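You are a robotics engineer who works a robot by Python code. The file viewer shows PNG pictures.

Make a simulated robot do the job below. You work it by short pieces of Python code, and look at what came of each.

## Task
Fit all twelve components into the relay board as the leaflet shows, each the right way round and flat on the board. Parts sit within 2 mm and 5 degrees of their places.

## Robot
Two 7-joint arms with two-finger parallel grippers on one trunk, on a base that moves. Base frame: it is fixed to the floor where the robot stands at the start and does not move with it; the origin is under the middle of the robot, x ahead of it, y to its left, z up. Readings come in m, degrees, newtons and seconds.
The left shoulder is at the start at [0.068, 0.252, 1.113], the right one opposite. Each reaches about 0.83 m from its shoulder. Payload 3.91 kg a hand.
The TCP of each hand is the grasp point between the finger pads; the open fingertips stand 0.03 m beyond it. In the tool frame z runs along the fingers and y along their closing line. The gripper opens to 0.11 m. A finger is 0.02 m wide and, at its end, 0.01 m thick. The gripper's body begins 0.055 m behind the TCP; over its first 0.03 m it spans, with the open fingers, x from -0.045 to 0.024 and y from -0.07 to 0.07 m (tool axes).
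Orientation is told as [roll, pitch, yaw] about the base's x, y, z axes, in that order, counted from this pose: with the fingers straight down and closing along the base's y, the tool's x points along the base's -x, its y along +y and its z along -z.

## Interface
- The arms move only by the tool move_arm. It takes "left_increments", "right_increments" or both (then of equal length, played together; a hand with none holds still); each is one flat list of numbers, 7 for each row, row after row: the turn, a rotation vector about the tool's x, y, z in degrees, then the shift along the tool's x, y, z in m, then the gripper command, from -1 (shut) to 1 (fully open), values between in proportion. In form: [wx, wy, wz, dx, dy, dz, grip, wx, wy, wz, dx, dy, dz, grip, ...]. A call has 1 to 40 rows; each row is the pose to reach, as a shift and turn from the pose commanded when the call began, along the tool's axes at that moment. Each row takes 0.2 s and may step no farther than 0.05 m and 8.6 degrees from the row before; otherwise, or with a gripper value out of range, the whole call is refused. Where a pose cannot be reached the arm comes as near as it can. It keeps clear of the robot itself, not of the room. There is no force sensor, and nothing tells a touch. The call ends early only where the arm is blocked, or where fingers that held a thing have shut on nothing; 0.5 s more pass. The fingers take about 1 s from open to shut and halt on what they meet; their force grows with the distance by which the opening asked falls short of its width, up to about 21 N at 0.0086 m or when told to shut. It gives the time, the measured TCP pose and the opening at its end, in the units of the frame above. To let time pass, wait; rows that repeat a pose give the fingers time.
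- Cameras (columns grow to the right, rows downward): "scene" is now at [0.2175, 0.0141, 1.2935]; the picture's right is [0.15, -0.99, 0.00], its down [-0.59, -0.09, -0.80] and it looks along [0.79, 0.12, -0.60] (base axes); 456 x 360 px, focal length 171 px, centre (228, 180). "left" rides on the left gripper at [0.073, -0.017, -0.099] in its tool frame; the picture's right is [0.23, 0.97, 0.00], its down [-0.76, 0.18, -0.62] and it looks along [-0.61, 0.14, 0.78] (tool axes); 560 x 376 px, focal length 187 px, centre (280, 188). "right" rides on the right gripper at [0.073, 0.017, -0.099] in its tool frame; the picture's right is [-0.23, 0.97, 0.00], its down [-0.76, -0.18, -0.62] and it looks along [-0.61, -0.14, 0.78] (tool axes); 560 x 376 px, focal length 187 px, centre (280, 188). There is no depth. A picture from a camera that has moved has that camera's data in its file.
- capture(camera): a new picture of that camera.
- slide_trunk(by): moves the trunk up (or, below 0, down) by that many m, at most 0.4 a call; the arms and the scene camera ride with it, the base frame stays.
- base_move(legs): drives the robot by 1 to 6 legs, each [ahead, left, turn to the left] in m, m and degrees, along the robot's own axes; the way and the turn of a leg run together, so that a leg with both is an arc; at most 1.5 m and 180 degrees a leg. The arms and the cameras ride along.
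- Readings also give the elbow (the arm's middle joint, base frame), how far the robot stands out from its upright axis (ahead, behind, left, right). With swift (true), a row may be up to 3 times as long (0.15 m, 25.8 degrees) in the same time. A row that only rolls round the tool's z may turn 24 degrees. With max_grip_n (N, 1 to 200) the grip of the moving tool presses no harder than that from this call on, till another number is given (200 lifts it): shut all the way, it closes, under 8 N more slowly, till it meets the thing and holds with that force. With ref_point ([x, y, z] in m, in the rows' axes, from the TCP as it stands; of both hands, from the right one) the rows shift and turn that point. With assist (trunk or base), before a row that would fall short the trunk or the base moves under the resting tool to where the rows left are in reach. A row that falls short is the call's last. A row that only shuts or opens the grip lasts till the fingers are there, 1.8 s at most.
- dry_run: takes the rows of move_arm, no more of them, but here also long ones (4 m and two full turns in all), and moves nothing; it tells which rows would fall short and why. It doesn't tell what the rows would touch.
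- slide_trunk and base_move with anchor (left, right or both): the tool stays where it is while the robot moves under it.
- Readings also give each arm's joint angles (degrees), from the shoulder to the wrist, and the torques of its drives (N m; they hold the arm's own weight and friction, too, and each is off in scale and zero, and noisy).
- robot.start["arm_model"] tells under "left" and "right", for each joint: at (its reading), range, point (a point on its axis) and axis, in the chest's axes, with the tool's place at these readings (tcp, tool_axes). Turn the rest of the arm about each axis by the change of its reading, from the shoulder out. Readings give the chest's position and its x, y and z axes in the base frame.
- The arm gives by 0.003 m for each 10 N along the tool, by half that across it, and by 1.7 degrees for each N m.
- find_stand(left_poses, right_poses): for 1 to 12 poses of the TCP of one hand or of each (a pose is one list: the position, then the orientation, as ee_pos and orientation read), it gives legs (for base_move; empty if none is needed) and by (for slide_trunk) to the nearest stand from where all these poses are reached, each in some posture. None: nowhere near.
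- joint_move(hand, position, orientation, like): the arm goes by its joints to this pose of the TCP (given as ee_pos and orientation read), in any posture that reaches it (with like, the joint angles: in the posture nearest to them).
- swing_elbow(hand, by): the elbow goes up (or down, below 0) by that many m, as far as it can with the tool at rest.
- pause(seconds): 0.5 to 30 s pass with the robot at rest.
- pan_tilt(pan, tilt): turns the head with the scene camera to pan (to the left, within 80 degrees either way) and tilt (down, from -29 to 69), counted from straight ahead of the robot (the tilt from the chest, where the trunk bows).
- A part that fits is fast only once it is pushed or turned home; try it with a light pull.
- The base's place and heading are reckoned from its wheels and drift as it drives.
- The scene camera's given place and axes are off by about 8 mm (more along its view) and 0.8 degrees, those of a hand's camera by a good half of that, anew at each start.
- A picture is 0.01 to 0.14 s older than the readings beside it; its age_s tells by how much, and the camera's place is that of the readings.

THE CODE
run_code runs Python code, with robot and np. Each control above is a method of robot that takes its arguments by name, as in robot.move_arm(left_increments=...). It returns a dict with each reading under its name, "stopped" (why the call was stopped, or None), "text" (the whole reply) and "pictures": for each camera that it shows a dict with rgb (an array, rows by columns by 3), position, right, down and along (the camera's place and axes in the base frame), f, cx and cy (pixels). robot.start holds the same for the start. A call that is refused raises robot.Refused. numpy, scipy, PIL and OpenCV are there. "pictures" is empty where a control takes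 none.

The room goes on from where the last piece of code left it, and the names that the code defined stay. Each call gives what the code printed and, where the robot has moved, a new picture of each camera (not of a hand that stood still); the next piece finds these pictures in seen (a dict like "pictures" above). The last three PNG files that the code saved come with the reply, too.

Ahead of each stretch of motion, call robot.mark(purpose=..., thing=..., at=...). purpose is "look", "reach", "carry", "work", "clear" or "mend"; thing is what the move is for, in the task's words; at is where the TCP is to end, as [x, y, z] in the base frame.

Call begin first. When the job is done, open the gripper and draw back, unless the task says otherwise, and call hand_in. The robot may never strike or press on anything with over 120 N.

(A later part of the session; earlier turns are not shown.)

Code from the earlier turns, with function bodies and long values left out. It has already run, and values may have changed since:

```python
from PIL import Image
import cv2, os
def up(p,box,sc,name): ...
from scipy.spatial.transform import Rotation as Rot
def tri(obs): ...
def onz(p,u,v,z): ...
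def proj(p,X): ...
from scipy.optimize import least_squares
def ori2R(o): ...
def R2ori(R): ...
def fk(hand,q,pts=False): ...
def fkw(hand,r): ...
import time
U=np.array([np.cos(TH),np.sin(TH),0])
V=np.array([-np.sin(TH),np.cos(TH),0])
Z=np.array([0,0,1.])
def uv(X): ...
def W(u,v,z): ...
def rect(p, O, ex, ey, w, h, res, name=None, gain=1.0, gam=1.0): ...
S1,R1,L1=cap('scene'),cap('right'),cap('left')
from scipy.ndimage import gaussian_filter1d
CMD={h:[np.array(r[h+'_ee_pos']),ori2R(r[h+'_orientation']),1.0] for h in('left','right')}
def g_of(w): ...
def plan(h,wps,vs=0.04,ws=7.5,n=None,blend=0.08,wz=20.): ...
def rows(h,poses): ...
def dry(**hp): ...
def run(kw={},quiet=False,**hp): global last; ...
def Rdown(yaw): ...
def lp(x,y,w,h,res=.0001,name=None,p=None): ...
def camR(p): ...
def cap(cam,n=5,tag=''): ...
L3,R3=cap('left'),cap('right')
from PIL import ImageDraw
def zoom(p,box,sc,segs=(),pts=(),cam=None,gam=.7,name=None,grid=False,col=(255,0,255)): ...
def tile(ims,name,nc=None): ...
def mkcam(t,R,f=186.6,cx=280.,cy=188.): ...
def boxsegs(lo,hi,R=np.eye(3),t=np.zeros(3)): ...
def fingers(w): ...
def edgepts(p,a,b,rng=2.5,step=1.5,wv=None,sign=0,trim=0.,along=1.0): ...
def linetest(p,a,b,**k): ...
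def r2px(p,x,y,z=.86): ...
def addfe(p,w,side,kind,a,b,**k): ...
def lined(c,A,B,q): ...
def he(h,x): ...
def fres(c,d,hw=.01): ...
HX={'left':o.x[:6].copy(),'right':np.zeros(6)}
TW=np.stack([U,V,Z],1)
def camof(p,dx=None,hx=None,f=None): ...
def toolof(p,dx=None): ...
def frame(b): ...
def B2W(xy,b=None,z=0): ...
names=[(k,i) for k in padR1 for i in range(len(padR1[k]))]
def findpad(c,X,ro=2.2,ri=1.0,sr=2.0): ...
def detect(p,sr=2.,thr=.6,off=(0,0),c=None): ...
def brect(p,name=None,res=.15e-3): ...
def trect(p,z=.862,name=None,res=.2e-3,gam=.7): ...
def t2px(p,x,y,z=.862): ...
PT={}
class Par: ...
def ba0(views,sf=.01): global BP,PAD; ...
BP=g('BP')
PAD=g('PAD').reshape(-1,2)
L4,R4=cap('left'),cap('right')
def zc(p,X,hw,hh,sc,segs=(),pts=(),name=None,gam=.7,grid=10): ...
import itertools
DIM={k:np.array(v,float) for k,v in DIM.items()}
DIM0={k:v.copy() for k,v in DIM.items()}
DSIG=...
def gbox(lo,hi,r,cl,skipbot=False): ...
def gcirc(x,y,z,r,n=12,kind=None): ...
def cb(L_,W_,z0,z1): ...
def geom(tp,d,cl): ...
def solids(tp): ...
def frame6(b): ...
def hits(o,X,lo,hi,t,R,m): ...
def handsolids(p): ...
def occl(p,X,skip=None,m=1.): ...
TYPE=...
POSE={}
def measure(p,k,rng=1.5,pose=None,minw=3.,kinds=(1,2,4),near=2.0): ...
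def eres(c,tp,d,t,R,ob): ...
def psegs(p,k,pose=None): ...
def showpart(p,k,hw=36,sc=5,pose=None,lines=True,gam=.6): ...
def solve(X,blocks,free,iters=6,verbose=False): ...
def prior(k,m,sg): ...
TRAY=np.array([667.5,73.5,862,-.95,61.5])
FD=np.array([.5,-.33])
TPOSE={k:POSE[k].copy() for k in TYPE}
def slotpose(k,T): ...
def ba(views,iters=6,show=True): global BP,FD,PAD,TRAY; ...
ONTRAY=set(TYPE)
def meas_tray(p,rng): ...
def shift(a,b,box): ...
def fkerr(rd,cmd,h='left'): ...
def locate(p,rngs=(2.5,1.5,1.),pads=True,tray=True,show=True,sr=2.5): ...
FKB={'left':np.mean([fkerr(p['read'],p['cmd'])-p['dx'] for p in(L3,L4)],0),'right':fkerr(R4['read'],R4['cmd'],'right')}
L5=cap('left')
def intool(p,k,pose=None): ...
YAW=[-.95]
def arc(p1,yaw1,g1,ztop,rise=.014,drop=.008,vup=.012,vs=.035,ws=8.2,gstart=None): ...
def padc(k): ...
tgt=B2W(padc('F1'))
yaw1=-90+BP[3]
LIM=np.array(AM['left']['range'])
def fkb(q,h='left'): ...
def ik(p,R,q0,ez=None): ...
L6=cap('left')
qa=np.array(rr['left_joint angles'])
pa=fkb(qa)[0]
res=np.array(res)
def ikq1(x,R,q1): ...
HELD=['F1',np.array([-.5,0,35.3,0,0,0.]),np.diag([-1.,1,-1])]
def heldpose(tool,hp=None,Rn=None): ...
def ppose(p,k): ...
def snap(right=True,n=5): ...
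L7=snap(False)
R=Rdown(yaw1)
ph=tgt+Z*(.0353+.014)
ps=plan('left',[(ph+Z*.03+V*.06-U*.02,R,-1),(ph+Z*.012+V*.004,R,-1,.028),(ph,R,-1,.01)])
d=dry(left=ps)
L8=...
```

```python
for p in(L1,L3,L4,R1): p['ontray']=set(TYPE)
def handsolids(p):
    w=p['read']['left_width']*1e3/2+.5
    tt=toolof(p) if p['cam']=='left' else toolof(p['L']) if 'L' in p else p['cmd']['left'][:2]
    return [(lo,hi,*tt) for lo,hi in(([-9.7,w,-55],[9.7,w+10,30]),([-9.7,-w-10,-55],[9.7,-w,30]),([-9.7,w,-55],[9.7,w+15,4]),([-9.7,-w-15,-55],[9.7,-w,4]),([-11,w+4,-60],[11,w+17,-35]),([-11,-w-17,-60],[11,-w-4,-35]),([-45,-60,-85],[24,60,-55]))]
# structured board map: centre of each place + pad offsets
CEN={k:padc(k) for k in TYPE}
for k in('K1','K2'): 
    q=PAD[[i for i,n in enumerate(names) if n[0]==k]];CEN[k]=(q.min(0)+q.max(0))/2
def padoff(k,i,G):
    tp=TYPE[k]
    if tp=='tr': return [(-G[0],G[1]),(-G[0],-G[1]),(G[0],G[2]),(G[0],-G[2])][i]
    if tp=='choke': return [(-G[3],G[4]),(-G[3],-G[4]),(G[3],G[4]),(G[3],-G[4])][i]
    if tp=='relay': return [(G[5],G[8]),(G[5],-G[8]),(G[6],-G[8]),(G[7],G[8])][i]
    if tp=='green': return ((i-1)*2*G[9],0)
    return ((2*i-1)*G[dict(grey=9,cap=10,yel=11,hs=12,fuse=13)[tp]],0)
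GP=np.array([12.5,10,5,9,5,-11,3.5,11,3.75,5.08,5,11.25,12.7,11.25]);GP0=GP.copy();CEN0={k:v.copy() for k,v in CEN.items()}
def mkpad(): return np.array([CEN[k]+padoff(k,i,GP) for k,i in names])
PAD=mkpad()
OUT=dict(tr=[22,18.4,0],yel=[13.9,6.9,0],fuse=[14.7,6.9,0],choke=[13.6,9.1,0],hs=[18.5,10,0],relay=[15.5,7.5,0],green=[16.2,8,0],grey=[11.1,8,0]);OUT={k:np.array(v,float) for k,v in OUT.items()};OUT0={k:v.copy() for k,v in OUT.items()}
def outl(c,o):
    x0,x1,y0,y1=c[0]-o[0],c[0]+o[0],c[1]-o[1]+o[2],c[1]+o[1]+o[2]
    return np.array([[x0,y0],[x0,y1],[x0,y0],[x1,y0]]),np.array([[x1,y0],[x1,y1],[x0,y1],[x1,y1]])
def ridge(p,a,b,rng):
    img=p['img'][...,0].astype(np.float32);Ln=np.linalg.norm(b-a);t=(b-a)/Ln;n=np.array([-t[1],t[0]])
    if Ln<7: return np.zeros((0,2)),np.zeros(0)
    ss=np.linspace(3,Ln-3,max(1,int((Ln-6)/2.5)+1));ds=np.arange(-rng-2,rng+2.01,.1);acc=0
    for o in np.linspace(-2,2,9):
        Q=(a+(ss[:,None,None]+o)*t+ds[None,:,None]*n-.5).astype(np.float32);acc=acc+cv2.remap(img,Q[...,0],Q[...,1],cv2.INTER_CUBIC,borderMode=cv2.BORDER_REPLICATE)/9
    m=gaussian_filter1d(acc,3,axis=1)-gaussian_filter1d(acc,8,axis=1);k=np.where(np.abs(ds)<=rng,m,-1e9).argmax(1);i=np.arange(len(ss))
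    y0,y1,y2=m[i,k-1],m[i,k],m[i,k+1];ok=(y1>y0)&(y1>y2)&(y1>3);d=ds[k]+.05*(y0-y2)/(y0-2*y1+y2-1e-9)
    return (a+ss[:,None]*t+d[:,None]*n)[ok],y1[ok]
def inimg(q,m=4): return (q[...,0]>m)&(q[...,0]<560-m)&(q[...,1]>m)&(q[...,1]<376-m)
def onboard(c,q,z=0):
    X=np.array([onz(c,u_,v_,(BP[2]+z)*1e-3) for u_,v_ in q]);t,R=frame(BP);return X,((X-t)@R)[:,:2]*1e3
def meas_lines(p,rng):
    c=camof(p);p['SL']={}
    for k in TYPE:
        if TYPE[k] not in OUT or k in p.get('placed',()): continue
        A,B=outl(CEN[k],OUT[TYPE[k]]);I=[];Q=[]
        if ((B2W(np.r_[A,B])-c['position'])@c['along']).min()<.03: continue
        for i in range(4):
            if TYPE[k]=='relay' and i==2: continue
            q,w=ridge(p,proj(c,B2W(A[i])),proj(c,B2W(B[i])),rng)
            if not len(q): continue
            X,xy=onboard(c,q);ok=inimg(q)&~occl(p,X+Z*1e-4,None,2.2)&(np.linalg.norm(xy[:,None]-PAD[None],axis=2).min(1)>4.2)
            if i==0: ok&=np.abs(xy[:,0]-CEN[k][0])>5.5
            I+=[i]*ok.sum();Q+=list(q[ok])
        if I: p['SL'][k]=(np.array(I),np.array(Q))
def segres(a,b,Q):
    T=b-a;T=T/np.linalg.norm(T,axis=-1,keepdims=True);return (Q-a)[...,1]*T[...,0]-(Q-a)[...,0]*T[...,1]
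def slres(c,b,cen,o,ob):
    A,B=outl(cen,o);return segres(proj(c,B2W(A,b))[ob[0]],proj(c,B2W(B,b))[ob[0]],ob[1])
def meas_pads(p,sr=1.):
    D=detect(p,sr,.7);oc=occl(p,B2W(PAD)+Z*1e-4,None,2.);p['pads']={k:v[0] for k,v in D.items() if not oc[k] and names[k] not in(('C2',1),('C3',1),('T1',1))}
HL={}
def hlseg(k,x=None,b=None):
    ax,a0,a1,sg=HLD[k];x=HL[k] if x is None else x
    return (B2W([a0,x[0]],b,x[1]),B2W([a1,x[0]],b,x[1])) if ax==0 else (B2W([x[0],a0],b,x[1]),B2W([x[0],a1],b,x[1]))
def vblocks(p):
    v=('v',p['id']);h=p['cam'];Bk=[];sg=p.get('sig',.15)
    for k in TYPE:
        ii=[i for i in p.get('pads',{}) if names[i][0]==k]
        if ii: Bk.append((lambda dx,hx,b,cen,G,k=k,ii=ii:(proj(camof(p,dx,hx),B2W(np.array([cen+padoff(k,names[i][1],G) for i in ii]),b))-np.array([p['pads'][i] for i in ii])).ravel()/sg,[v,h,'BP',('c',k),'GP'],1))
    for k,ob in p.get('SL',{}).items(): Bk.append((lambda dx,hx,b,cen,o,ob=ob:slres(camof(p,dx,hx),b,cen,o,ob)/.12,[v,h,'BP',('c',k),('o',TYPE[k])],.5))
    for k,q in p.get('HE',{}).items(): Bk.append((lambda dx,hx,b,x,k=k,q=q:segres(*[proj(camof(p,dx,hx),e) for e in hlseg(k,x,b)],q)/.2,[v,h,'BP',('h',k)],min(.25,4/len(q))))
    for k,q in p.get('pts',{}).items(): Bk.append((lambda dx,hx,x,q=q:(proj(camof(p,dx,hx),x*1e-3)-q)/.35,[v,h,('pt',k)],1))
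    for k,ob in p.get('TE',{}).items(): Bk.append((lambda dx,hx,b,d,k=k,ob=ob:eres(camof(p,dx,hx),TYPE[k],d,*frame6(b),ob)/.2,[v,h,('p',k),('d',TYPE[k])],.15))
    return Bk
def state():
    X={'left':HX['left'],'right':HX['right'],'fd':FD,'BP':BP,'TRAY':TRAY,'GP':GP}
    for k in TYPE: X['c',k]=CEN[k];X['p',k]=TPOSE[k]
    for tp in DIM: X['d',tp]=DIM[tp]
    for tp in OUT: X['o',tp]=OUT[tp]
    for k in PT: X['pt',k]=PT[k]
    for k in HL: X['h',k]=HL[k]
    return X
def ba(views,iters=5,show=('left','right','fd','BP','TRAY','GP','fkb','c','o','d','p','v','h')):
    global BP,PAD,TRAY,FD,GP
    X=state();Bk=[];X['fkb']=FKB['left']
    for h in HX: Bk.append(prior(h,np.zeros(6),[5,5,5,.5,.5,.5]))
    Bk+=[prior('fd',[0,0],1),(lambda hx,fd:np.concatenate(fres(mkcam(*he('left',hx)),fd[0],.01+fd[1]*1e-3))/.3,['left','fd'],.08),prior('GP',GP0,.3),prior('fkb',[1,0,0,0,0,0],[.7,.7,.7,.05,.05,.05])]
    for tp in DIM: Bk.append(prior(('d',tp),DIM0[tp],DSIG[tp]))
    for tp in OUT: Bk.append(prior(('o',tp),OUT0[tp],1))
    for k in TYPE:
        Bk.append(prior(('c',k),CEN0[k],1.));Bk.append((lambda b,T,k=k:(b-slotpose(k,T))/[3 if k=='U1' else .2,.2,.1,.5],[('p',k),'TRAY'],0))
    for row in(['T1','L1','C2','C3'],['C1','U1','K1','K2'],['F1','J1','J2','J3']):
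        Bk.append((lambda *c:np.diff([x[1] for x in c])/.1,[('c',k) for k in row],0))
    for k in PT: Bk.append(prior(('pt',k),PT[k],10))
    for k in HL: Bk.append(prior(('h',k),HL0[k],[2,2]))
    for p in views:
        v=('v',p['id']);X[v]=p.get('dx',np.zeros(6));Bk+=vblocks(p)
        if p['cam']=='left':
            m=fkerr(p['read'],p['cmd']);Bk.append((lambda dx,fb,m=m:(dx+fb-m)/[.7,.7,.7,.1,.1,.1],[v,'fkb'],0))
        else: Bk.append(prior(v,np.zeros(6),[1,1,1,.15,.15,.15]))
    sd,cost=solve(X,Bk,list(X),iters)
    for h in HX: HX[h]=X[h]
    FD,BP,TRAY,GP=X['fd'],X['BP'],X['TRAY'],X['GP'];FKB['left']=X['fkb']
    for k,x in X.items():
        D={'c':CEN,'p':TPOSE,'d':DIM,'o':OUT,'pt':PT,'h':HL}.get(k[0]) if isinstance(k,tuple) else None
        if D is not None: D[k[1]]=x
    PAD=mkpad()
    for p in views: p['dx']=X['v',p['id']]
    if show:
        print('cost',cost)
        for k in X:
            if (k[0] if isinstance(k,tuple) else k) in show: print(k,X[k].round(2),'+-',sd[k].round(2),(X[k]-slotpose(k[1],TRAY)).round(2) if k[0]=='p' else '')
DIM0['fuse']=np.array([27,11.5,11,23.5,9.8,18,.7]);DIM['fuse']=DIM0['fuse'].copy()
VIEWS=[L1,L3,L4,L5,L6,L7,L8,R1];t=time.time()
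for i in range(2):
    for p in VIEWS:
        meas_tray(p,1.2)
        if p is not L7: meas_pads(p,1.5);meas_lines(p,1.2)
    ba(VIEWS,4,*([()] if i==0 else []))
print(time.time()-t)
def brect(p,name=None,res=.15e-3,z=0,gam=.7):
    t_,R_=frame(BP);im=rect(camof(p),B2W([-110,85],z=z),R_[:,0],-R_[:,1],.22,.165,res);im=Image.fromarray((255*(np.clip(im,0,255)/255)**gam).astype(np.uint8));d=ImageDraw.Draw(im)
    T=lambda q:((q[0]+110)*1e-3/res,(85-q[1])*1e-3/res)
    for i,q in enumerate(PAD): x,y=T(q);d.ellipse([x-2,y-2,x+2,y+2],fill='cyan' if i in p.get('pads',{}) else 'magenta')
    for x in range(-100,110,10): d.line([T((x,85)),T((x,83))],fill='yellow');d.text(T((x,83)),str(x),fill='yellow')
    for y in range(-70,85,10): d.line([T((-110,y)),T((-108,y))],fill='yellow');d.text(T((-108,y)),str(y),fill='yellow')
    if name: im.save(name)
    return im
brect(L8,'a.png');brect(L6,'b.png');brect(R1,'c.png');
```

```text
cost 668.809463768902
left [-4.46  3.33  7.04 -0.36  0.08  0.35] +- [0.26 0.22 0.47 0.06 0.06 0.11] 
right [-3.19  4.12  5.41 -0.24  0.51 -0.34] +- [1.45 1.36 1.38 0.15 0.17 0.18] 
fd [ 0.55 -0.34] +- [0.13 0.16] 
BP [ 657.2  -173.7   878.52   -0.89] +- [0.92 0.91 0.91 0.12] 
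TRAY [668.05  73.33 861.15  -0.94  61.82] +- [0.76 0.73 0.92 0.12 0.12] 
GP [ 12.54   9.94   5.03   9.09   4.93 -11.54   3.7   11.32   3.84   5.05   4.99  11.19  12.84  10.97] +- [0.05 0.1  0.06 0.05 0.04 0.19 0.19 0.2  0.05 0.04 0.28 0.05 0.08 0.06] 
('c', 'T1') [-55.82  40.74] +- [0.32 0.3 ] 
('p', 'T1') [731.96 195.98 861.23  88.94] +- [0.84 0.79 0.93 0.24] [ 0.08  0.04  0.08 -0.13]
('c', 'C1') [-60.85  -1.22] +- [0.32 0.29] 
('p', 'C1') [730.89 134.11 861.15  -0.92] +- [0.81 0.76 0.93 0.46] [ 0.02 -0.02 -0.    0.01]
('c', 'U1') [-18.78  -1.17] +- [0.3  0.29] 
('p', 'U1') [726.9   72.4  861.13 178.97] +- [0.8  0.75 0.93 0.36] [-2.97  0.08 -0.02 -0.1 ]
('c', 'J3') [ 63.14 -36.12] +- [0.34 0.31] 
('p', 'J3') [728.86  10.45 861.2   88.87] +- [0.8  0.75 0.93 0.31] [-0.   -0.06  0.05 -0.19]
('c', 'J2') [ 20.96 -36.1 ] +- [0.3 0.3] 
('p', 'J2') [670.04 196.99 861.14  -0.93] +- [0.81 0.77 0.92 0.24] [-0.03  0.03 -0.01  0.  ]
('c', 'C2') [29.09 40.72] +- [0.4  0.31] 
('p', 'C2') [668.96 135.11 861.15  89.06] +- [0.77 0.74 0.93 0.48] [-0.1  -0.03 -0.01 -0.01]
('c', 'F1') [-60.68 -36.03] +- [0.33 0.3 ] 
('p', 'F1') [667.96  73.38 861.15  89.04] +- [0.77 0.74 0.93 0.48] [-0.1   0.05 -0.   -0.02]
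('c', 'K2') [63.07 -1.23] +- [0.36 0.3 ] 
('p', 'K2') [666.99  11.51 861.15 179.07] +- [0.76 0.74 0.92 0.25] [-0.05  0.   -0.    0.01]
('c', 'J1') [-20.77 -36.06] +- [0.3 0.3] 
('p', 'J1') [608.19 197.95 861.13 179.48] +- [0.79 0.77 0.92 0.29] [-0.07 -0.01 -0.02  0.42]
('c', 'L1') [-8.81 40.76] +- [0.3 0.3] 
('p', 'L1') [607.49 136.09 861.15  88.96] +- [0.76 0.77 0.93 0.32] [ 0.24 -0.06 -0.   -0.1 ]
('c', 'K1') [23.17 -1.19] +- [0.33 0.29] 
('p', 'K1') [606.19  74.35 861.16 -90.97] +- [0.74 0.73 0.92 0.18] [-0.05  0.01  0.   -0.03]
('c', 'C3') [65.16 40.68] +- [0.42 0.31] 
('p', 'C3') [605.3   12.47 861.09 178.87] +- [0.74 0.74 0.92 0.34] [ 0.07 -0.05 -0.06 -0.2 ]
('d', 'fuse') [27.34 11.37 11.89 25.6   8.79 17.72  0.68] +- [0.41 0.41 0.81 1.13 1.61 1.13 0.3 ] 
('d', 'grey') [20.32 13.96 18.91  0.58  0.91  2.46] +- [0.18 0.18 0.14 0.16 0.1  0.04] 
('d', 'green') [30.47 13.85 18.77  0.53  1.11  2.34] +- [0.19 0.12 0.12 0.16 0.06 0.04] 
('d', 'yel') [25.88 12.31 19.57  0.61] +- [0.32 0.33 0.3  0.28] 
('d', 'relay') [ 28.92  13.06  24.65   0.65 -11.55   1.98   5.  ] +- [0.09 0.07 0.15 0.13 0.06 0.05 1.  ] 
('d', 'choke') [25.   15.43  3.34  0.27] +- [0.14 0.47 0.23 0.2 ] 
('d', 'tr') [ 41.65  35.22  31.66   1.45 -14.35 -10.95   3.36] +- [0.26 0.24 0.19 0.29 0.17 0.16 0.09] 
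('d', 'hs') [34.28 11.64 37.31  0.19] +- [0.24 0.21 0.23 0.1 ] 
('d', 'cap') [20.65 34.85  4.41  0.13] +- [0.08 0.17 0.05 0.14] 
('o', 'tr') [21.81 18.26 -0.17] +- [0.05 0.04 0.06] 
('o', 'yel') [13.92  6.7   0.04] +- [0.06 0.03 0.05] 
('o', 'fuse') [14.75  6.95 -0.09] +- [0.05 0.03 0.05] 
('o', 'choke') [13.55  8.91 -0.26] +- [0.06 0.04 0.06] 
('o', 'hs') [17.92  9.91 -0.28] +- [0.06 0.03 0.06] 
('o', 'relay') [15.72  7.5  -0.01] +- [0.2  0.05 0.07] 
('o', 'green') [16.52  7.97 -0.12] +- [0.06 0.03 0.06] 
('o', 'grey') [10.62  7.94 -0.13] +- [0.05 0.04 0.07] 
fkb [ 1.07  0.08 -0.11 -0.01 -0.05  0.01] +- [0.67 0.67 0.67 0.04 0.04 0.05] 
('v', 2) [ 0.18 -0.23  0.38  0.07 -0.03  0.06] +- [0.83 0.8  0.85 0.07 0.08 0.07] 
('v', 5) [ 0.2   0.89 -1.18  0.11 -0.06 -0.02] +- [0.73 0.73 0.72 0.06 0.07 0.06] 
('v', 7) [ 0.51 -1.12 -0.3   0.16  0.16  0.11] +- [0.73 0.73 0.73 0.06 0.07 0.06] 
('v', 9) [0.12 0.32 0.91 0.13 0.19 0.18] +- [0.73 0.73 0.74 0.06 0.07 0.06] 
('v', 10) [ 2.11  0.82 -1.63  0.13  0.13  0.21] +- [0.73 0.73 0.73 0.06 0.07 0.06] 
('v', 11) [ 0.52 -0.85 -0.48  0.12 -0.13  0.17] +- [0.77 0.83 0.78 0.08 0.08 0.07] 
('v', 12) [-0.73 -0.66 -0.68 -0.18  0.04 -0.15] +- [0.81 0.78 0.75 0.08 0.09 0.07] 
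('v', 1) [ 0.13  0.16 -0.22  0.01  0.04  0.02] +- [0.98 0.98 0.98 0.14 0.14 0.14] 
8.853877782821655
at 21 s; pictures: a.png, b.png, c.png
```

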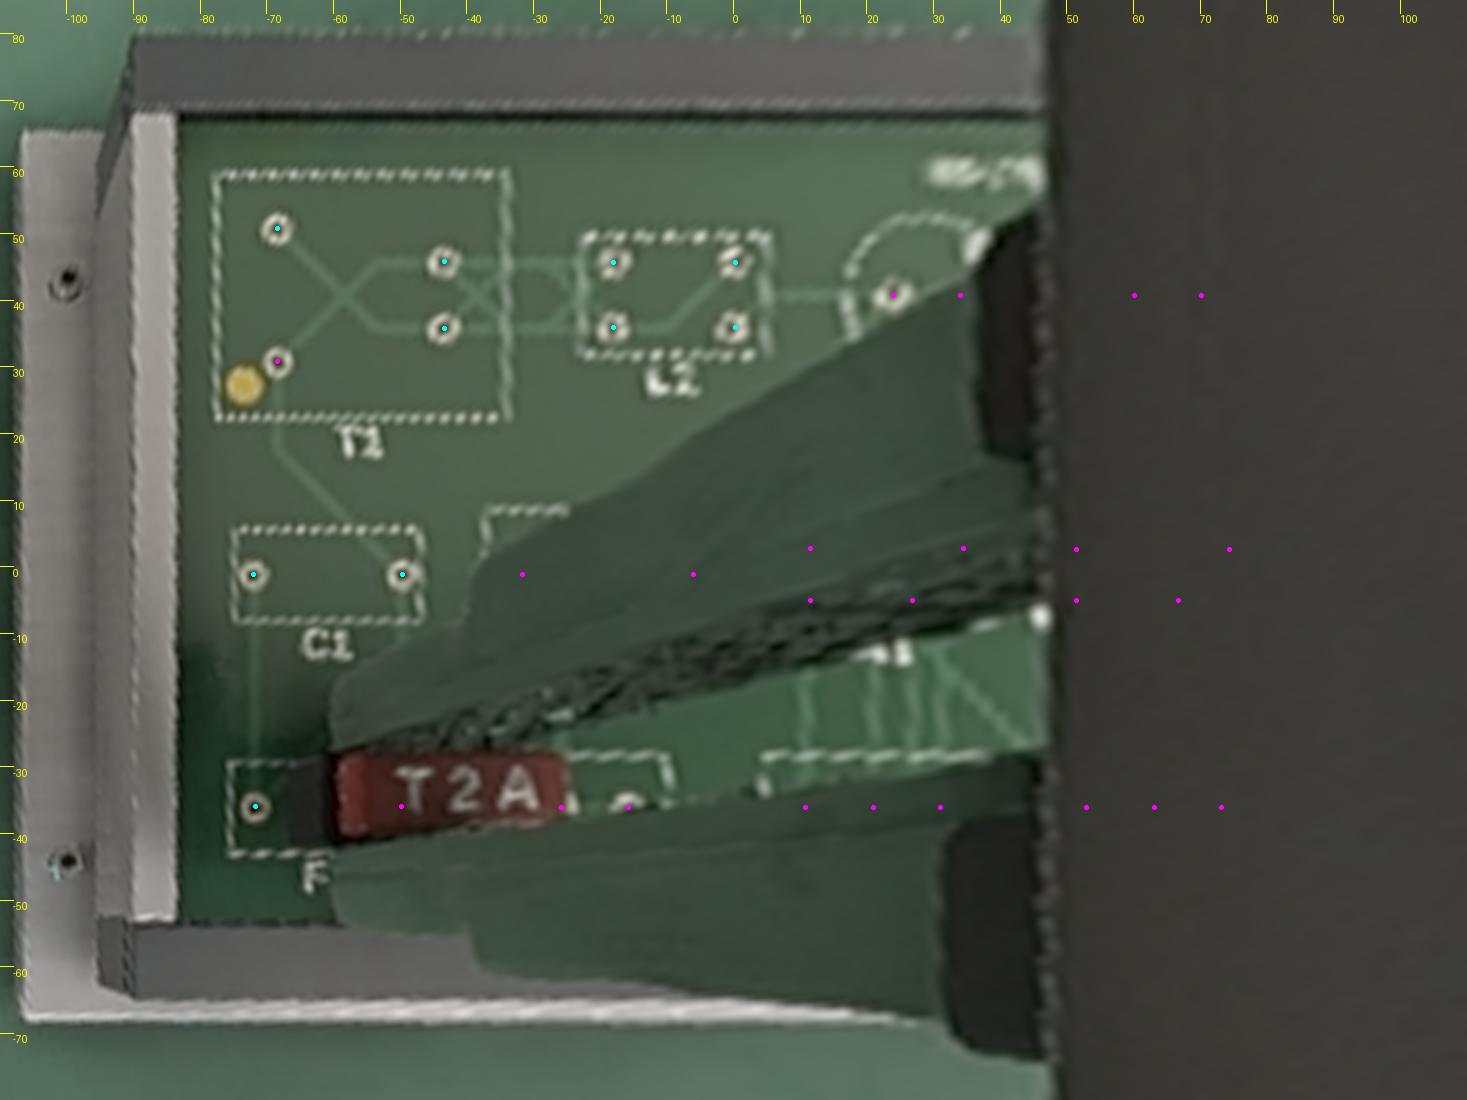

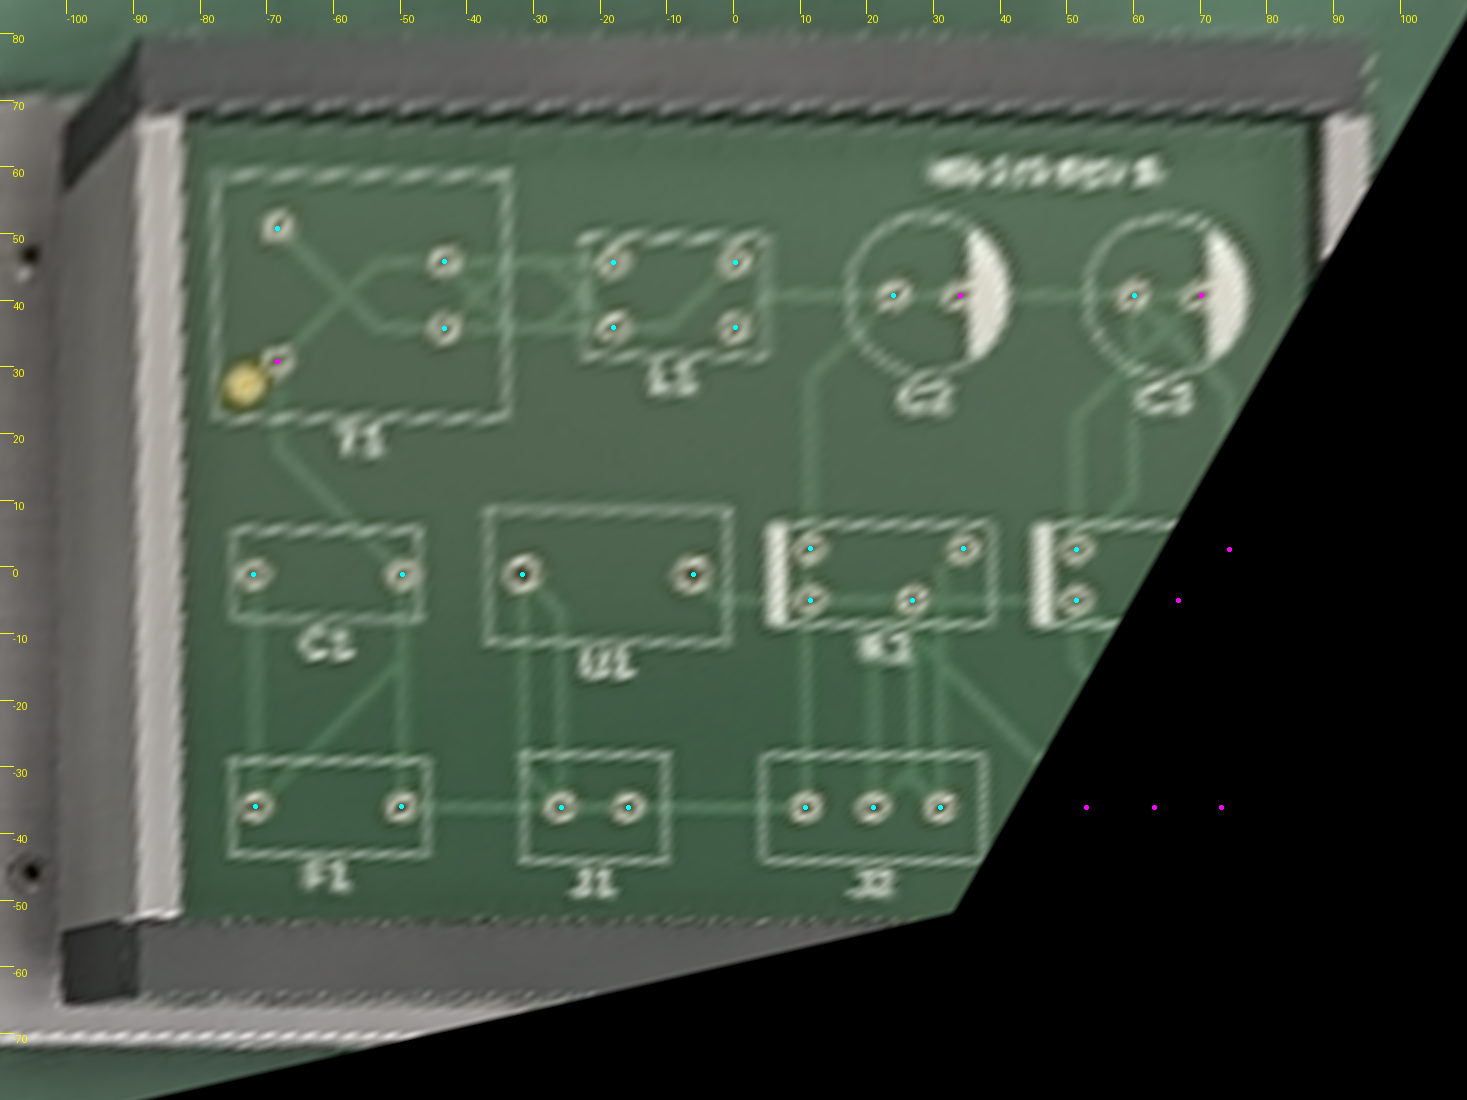

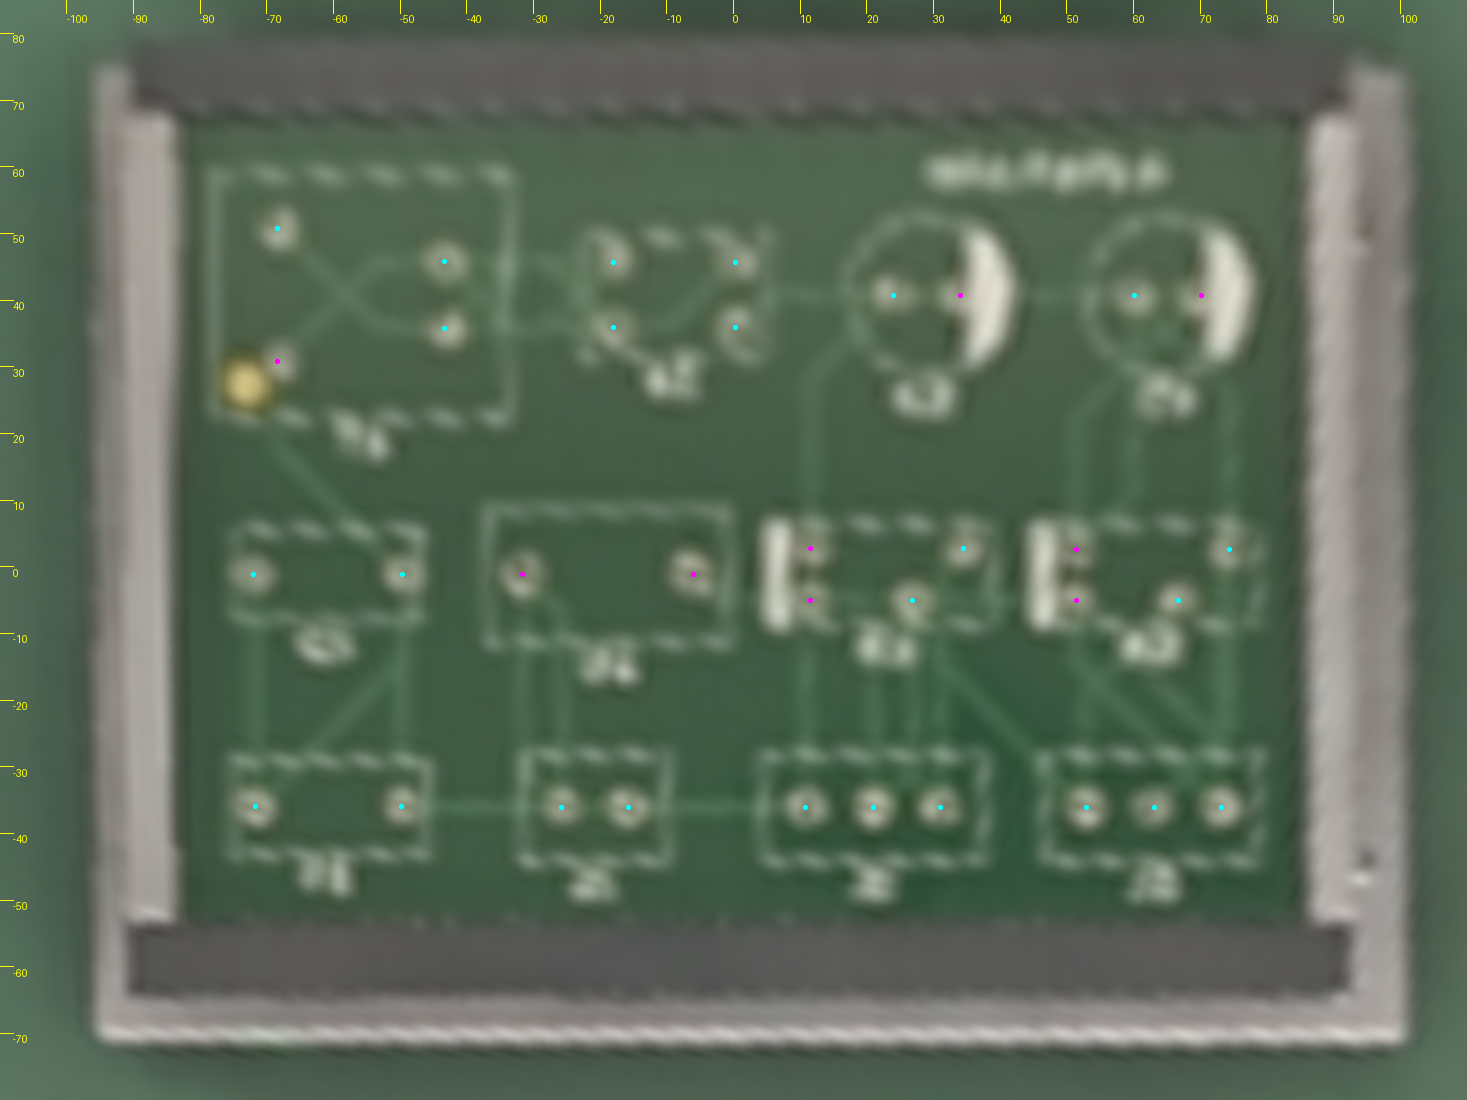

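```python
for k,xy in dict(T1=(-57,42),L1=(-10,42),C2=(28,42),C3=(64,42),C1=(-62,0),U1=(-20,0),K1=(22,0),K2=(62,0),F1=(-62,-35),J1=(-22,-35),J2=(20,-35),J3=(62,-35)).items():
    print(k,(CEN[k]-xy).round(2),end=' ');CEN0[k]=np.array(xy)+[1.15,-1.2]
_solve=solve
def solve(X,blocks,free,iters=6,verbose=False):
    if 'TRAY' in free:
        blocks=blocks+[(lambda T,b:np.array([(T[4]-62)/.05,(T[3]-b[3])/.03]),['TRAY','BP'],0)]+[prior(('c',k),CEN0[k],.06) for k in TYPE]
    return _solve(X,blocks,free,iters,verbose)
ba(VIEWS,5,('left','BP','TRAY','GP','v','d','fkb'))
def locate(p,rngs=(2.2,1.2),show=True,sr=2.5,m=None):
    h=p['cam'];m=fkerr(p['read'],p['cmd'],h)-FKB[h] if m is None else m;p['fk']=m;p.setdefault('dx',m.copy());p.setdefault('sig',.15 if h=='left' else .3)
    v=('v',p['id'])
    for n_,rng in enumerate(rngs):
        meas_tray(p,rng);meas_pads(p,sr if n_==0 else 1.);meas_lines(p,rng);p['PE']={}
        for k in p.get('placed',()):
            ob=measure(p,k,rng)
            if ob and k in FIXED: p['PE'][k]=ob;p['E'][k]=ob
        X=state();X[v]=p['dx'];Bk=[prior(v,m,[1.2,1.2,1.2,.09,.09,.09])]+vblocks(p)
        for k,ob in p['PE'].items(): Bk.append((lambda dx,k=k,ob=ob:eres(camof(p,dx),TYPE[k],DIM[TYPE[k]],*frame6(POSE[k]),ob)/.2,[v],.06))
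        sd,cost=solve(X,Bk,[v]);p['dx']=X[v]
    if show: print('view',p['id'],'dx',p['dx'].round(2),'+-',sd[v].round(2),'fk',m.round(2),'pads',len(p['pads']),'lines',len(p['SL']),'parts',len(p['TE']),len(p['PE']),'cost',round(cost,1))
FIXED=set();PLACED=[]
def fithand(p,m,sg,rngs=(1.5,1.),show=True,**kw):
    k,_,Rn=p['held'];X={'h':np.array(m,float)};c=camof(p);tool=toolof(p)
    for rng in rngs:
        p['held'][1]=X['h'];ob=measure(p,k,rng,**kw);p.setdefault('E',{})[k]=ob
        sd,cost=solve(X,[prior('h',m,sg)]+([(lambda hp:eres(c,TYPE[k],DIM[TYPE[k]],*heldpose(tool,hp,Rn),ob)/.2,['h'],.3)] if ob else []),['h'])
    p['held'][1]=X['h']
    if show: print('in hand',X['h'].round(2),'+-',sd['h'].round(2),'n',len(ob[0]) if ob else 0,'cost',round(cost,1))
    return X['h']
def hp_from(p,pose,Rn):
    tp,tR=toolof(p);return np.r_[tR.T@(pose[0]-tp)*1e3,Rot.from_matrix(tR.T@pose[1]@Rn.T).as_rotvec(degrees=True)]
h0=hp_from(L5,frame6(slotpose('F1',TRAY)),HELD[2]);print(h0)
h0[1]=0;h0[3]=h0[5]=0
for p in(L5,L6,L7,L8): p['held']=['F1',h0.copy(),HELD[2]]
tile([showpart(p,'F1',25,9,gam=.5) for p in(L5,L6,L8)]+[showpart(p,'F1',25,9,lines=False,gam=.5) for p in(L5,L6,L8)],'a.png',3)
```

```text
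T1 [ 1.18 -1.26] L1 [ 1.19 -1.24] C2 [ 1.09 -1.28] C3 [ 1.16 -1.32] C1 [ 1.15 -1.22] U1 [ 1.22 -1.17] K1 [ 1.17 -1.19] K2 [ 1.07 -1.23] F1 [ 1.32 -1.03] J1 [ 1.23 -1.06] J2 [ 0.96 -1.1 ] J3 [ 1.14 -1.12] cost 675.2761158456875
left [-4.44  3.33  7.03 -0.36  0.07  0.35] +- [0.25 0.22 0.47 0.05 0.06 0.11] 
BP [ 657.42 -174.17  878.12   -0.91] +- [0.86 0.73 0.85 0.11] 
TRAY [668.29  73.34 860.7   -0.92  61.98] +- [0.74 0.73 0.85 0.11 0.04] 
GP [ 12.56   9.96   5.04   9.1    4.94 -11.48   3.78  11.4    3.85   5.06   4.91  11.21  12.86  10.99] +- [0.05 0.09 0.06 0.04 0.04 0.1  0.14 0.14 0.05 0.04 0.12 0.05 0.08 0.05] 
('d', 'fuse') [27.41 11.38 11.91 25.65  8.76 17.72  0.68] +- [0.41 0.41 0.81 1.13 1.61 1.13 0.3 ] 
('d', 'grey') [20.37 14.   18.95  0.58  0.9   2.46] +- [0.18 0.18 0.14 0.16 0.1  0.04] 
('d', 'green') [30.54 13.88 18.8   0.53  1.12  2.35] +- [0.18 0.12 0.11 0.16 0.06 0.04] 
('d', 'yel') [25.93 12.33 19.61  0.61] +- [0.32 0.33 0.3  0.28] 
('d', 'relay') [ 28.99  13.09  24.7    0.65 -11.58   1.98   5.  ] +- [0.07 0.06 0.14 0.13 0.06 0.05 1.  ] 
('d', 'choke') [25.05 15.46  3.35  0.27] +- [0.13 0.47 0.23 0.2 ] 
('d', 'tr') [ 41.72  35.28  31.74   1.45 -14.39 -10.98   3.37] +- [0.25 0.23 0.18 0.29 0.16 0.16 0.09] 
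('d', 'hs') [34.34 11.66 37.4   0.19] +- [0.24 0.21 0.22 0.1 ] 
('d', 'cap') [20.69 34.93  4.42  0.13] +- [0.07 0.16 0.05 0.15] 
fkb [ 1.07  0.07 -0.12 -0.01 -0.04  0.01] +- [0.67 0.67 0.67 0.04 0.04 0.05] 
('v', 2) [ 0.02 -0.18  0.72  0.07 -0.04  0.06] +- [0.82 0.79 0.79 0.07 0.08 0.07] 
('v', 5) [ 0.22  0.85 -1.19  0.12 -0.08 -0.01] +- [0.73 0.73 0.72 0.06 0.06 0.06] 
('v', 7) [ 0.58 -1.14 -0.44  0.16  0.16  0.11] +- [0.72 0.73 0.72 0.06 0.07 0.06] 
('v', 9) [0.19 0.31 0.74 0.13 0.19 0.18] +- [0.73 0.73 0.72 0.06 0.07 0.06] 
('v', 10) [ 2.13  0.83 -1.52  0.12  0.13  0.21] +- [0.73 0.73 0.73 0.06 0.07 0.06] 
('v', 11) [ 0.38 -0.55 -0.43  0.13 -0.13  0.18] +- [0.76 0.8  0.78 0.08 0.08 0.07] 
('v', 12) [-0.64 -0.88 -0.77 -0.17  0.04 -0.16] +- [0.81 0.75 0.75 0.08 0.09 0.07] 
('v', 1) [ 0.13  0.14 -0.21  0.02  0.04  0.03] +- [0.98 0.98 0.98 0.14 0.14 0.14] 
[-1.0843 -1.3391 35.926   0.1291 -0.1902  0.1425]
at 21 s; pictures: a.png
```

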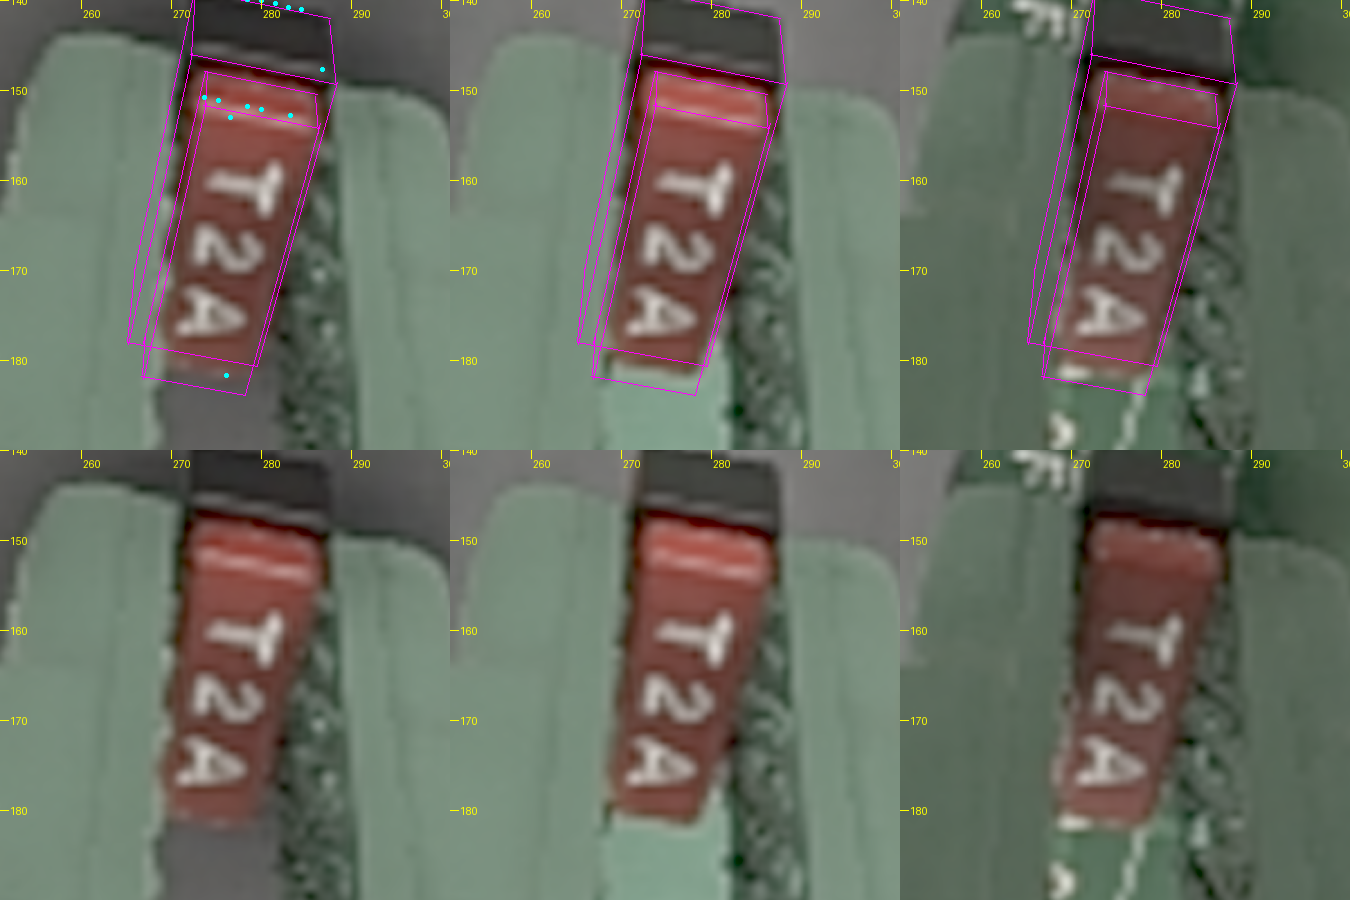

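```python
HELD[1]=h0.copy();HELD[1][1]=-.2;L8['held'][1]=HELD[1].copy()
def rel(p,k=None,pose=None):
    """pose of the part against its place: board x,y, gap in mm; tilt x,y, yaw in deg"""
    k=k or p['held'][0];t,R=pose or ppose(p,k);tb,Rb=frame(BP)
    return np.r_[Rb.T@(t-B2W(CEN[k]))*1e3,Rot.from_matrix(Rb.T@R).as_rotvec(degrees=True)]
def want(k,gap,hp=None,Rn=None,off=(0,0)):
    hp=HELD[1] if hp is None else hp;Rn=HELD[2] if Rn is None else Rn
    tb,Rb=frame(BP);Rt=Rb@(Rot.from_rotvec(hp[3:],degrees=True).as_matrix()@Rn).T
    return B2W(CEN[k]+off,z=gap)-Rt@hp[:3]*1e-3,Rt
def corr(p,goal,gain=1.):
    d=p['dx']*gain;return goal[0]-TW@d[:3]*1e-3,Rot.from_rotvec(-TW@d[3:],degrees=True).as_matrix()@goal[1]
def look(right=True,show=True):
    global LL,RR
    if right: LL,RR=snap()
    else: LL=snap(False)
    LL['placed']=list(PLACED);locate(LL,show=show)
    if LL['held']: print('   REL',rel(LL).round(2))
    return LL
def step(goal,g=None,n=None,vs=.004,**kw):
    g=CMD['left'][2] if g is None else g
    return run(left=plan('left',[(goal[0],goal[1],g)],vs=vs,n=n),**kw)
print(rel(L8).round(2))
t_,R_=frame6(slotpose('F1',TRAY));hs_=[t_+R_[:,0]*x for x in(-.011,.011)]
tile([zc(p,t_,16,16,18,pts=hs_) for p in(L6,L7)],'b.png')
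step(corr(L8,want('F1',7.5)),n=2);L9=look()
tile([showpart(LL,'F1',35,9,gam=.5),showpart(LL,'F1',35,9,gam=.5,lines=False)],'a.png')
```

```text
[ 1.71 -1.48 13.85 -0.03 -0.36  0.29]
left t 21.3 uvz [ 0.6225 -0.1115  0.922 ] err mm [-0.57 -0.56 -0.32] deg [0.04 0.03 0.05] w 0.0108 
   q [110.7, 24.0, -80.4, 104.5, 84.3, -98.2, -10.5] tq [17.33, -0.19, 7.21, 1.7, -0.21, -0.05, -0.05]
view 14 dx [ 0.13 -0.58 -0.38 -0.09  0.13  0.1 ] +- [0.06 0.09 0.17 0.07 0.07 0.04] fk [ 0.04 -0.94 -0.71 -0.04  0.07  0.05] pads 7 lines 5 parts 0 0 cost 21.1
   REL [-0.36  0.72  7.9  -0.1   0.07  0.26]
at 21 s; pictures: scene, right, left, b.png, a.png
```

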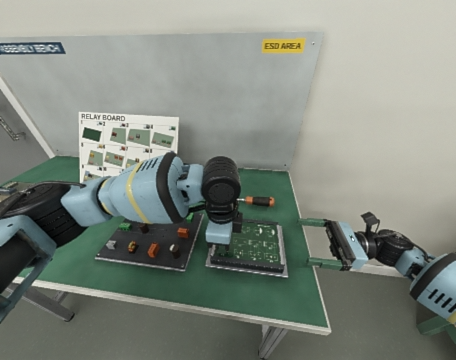

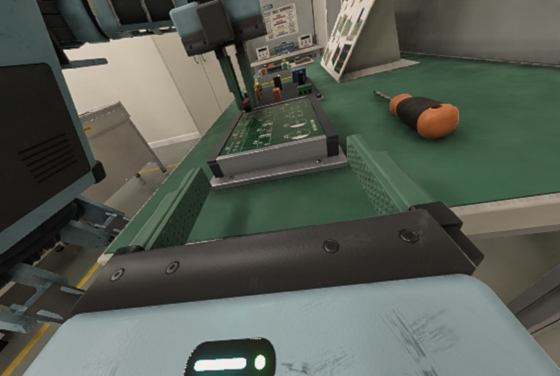

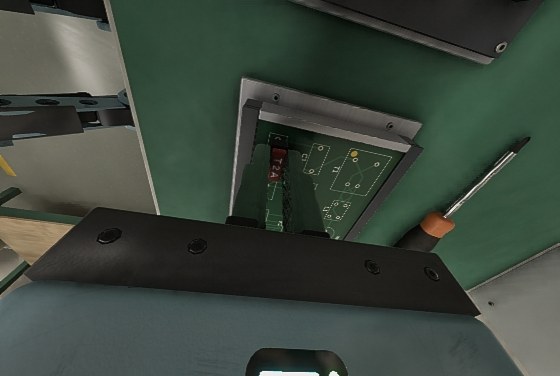

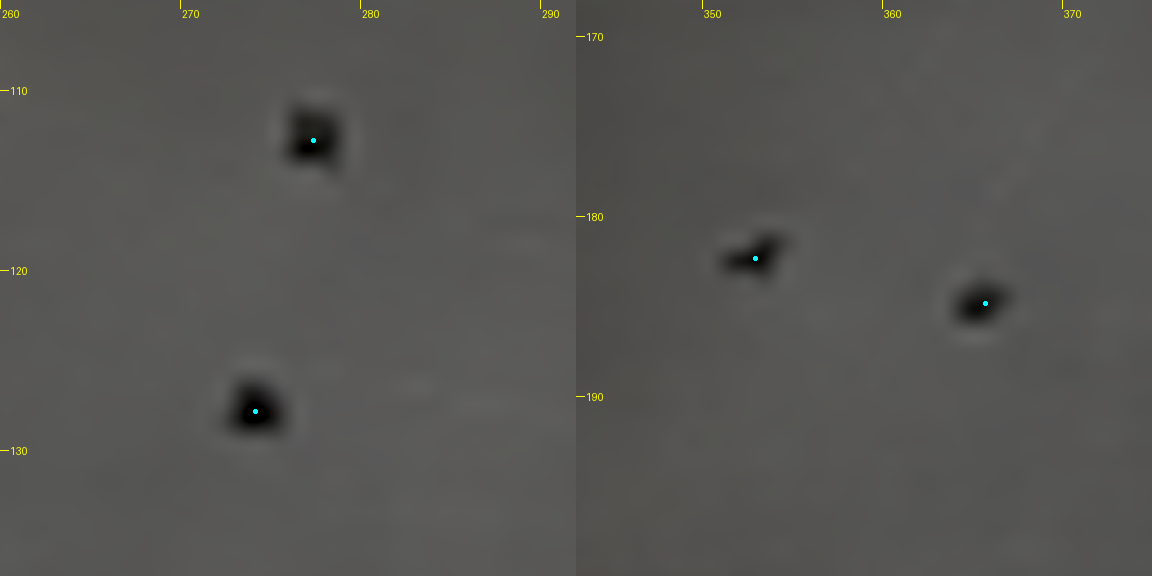

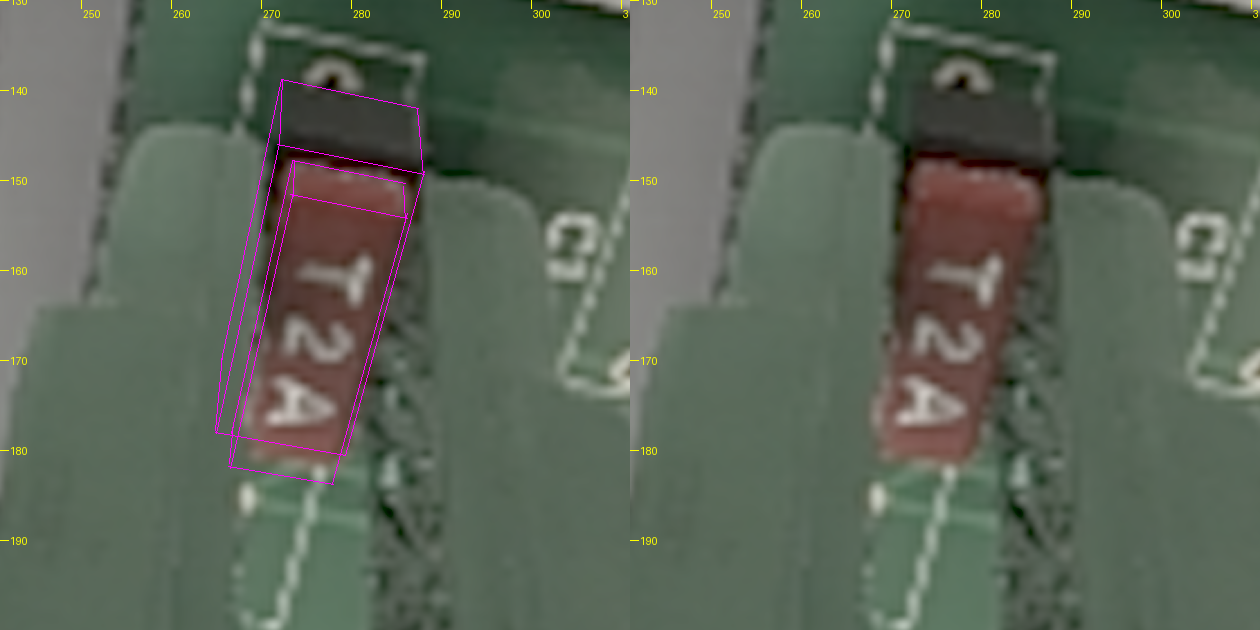

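```python
def down(k,gaps,p=None,gain=1.,off=(0,0),**kw):
    p=p or LL;return run(left=[(*corr(p,want(k,g_,off=off),gain),CMD['left'][2]) for g_ in gaps],**kw)
down('F1',[6.3,4.6,3.0]);L10=look()
def both(k,name='a.png'):
    tile([showpart(LL,k,35,7,gam=.5),showpart(LL,k,35,7,gam=.5,lines=False),showpart(RR,k,27,9,gam=.6,lines=False)],name)
both('F1')
```

```text
left t 22.1 uvz [ 0.6241 -0.1096  0.9189] err mm [1.85 1.69 1.48] deg [ 0.02  0.13 -0.1 ] w 0.0108 
   q [110.3, 24.3, -80.5, 104.7, 83.9, -97.9, -11.1] tq [15.59, -1.12, 6.08, 1.81, -0.23, 0.05, 0.0]
view 16 dx [ 0.85  0.91  1.44 -0.12  0.16 -0.18] +- [0.07 0.1  0.18 0.07 0.07 0.05] fk [ 0.62  0.66  1.   -0.07  0.12 -0.15] pads 7 lines 5 parts 0 0 cost 20.4
   REL [-1.49  0.67  4.82 -0.03 -0.03 -0.27]
at 22 s; pictures: scene, right, left, a.png
```

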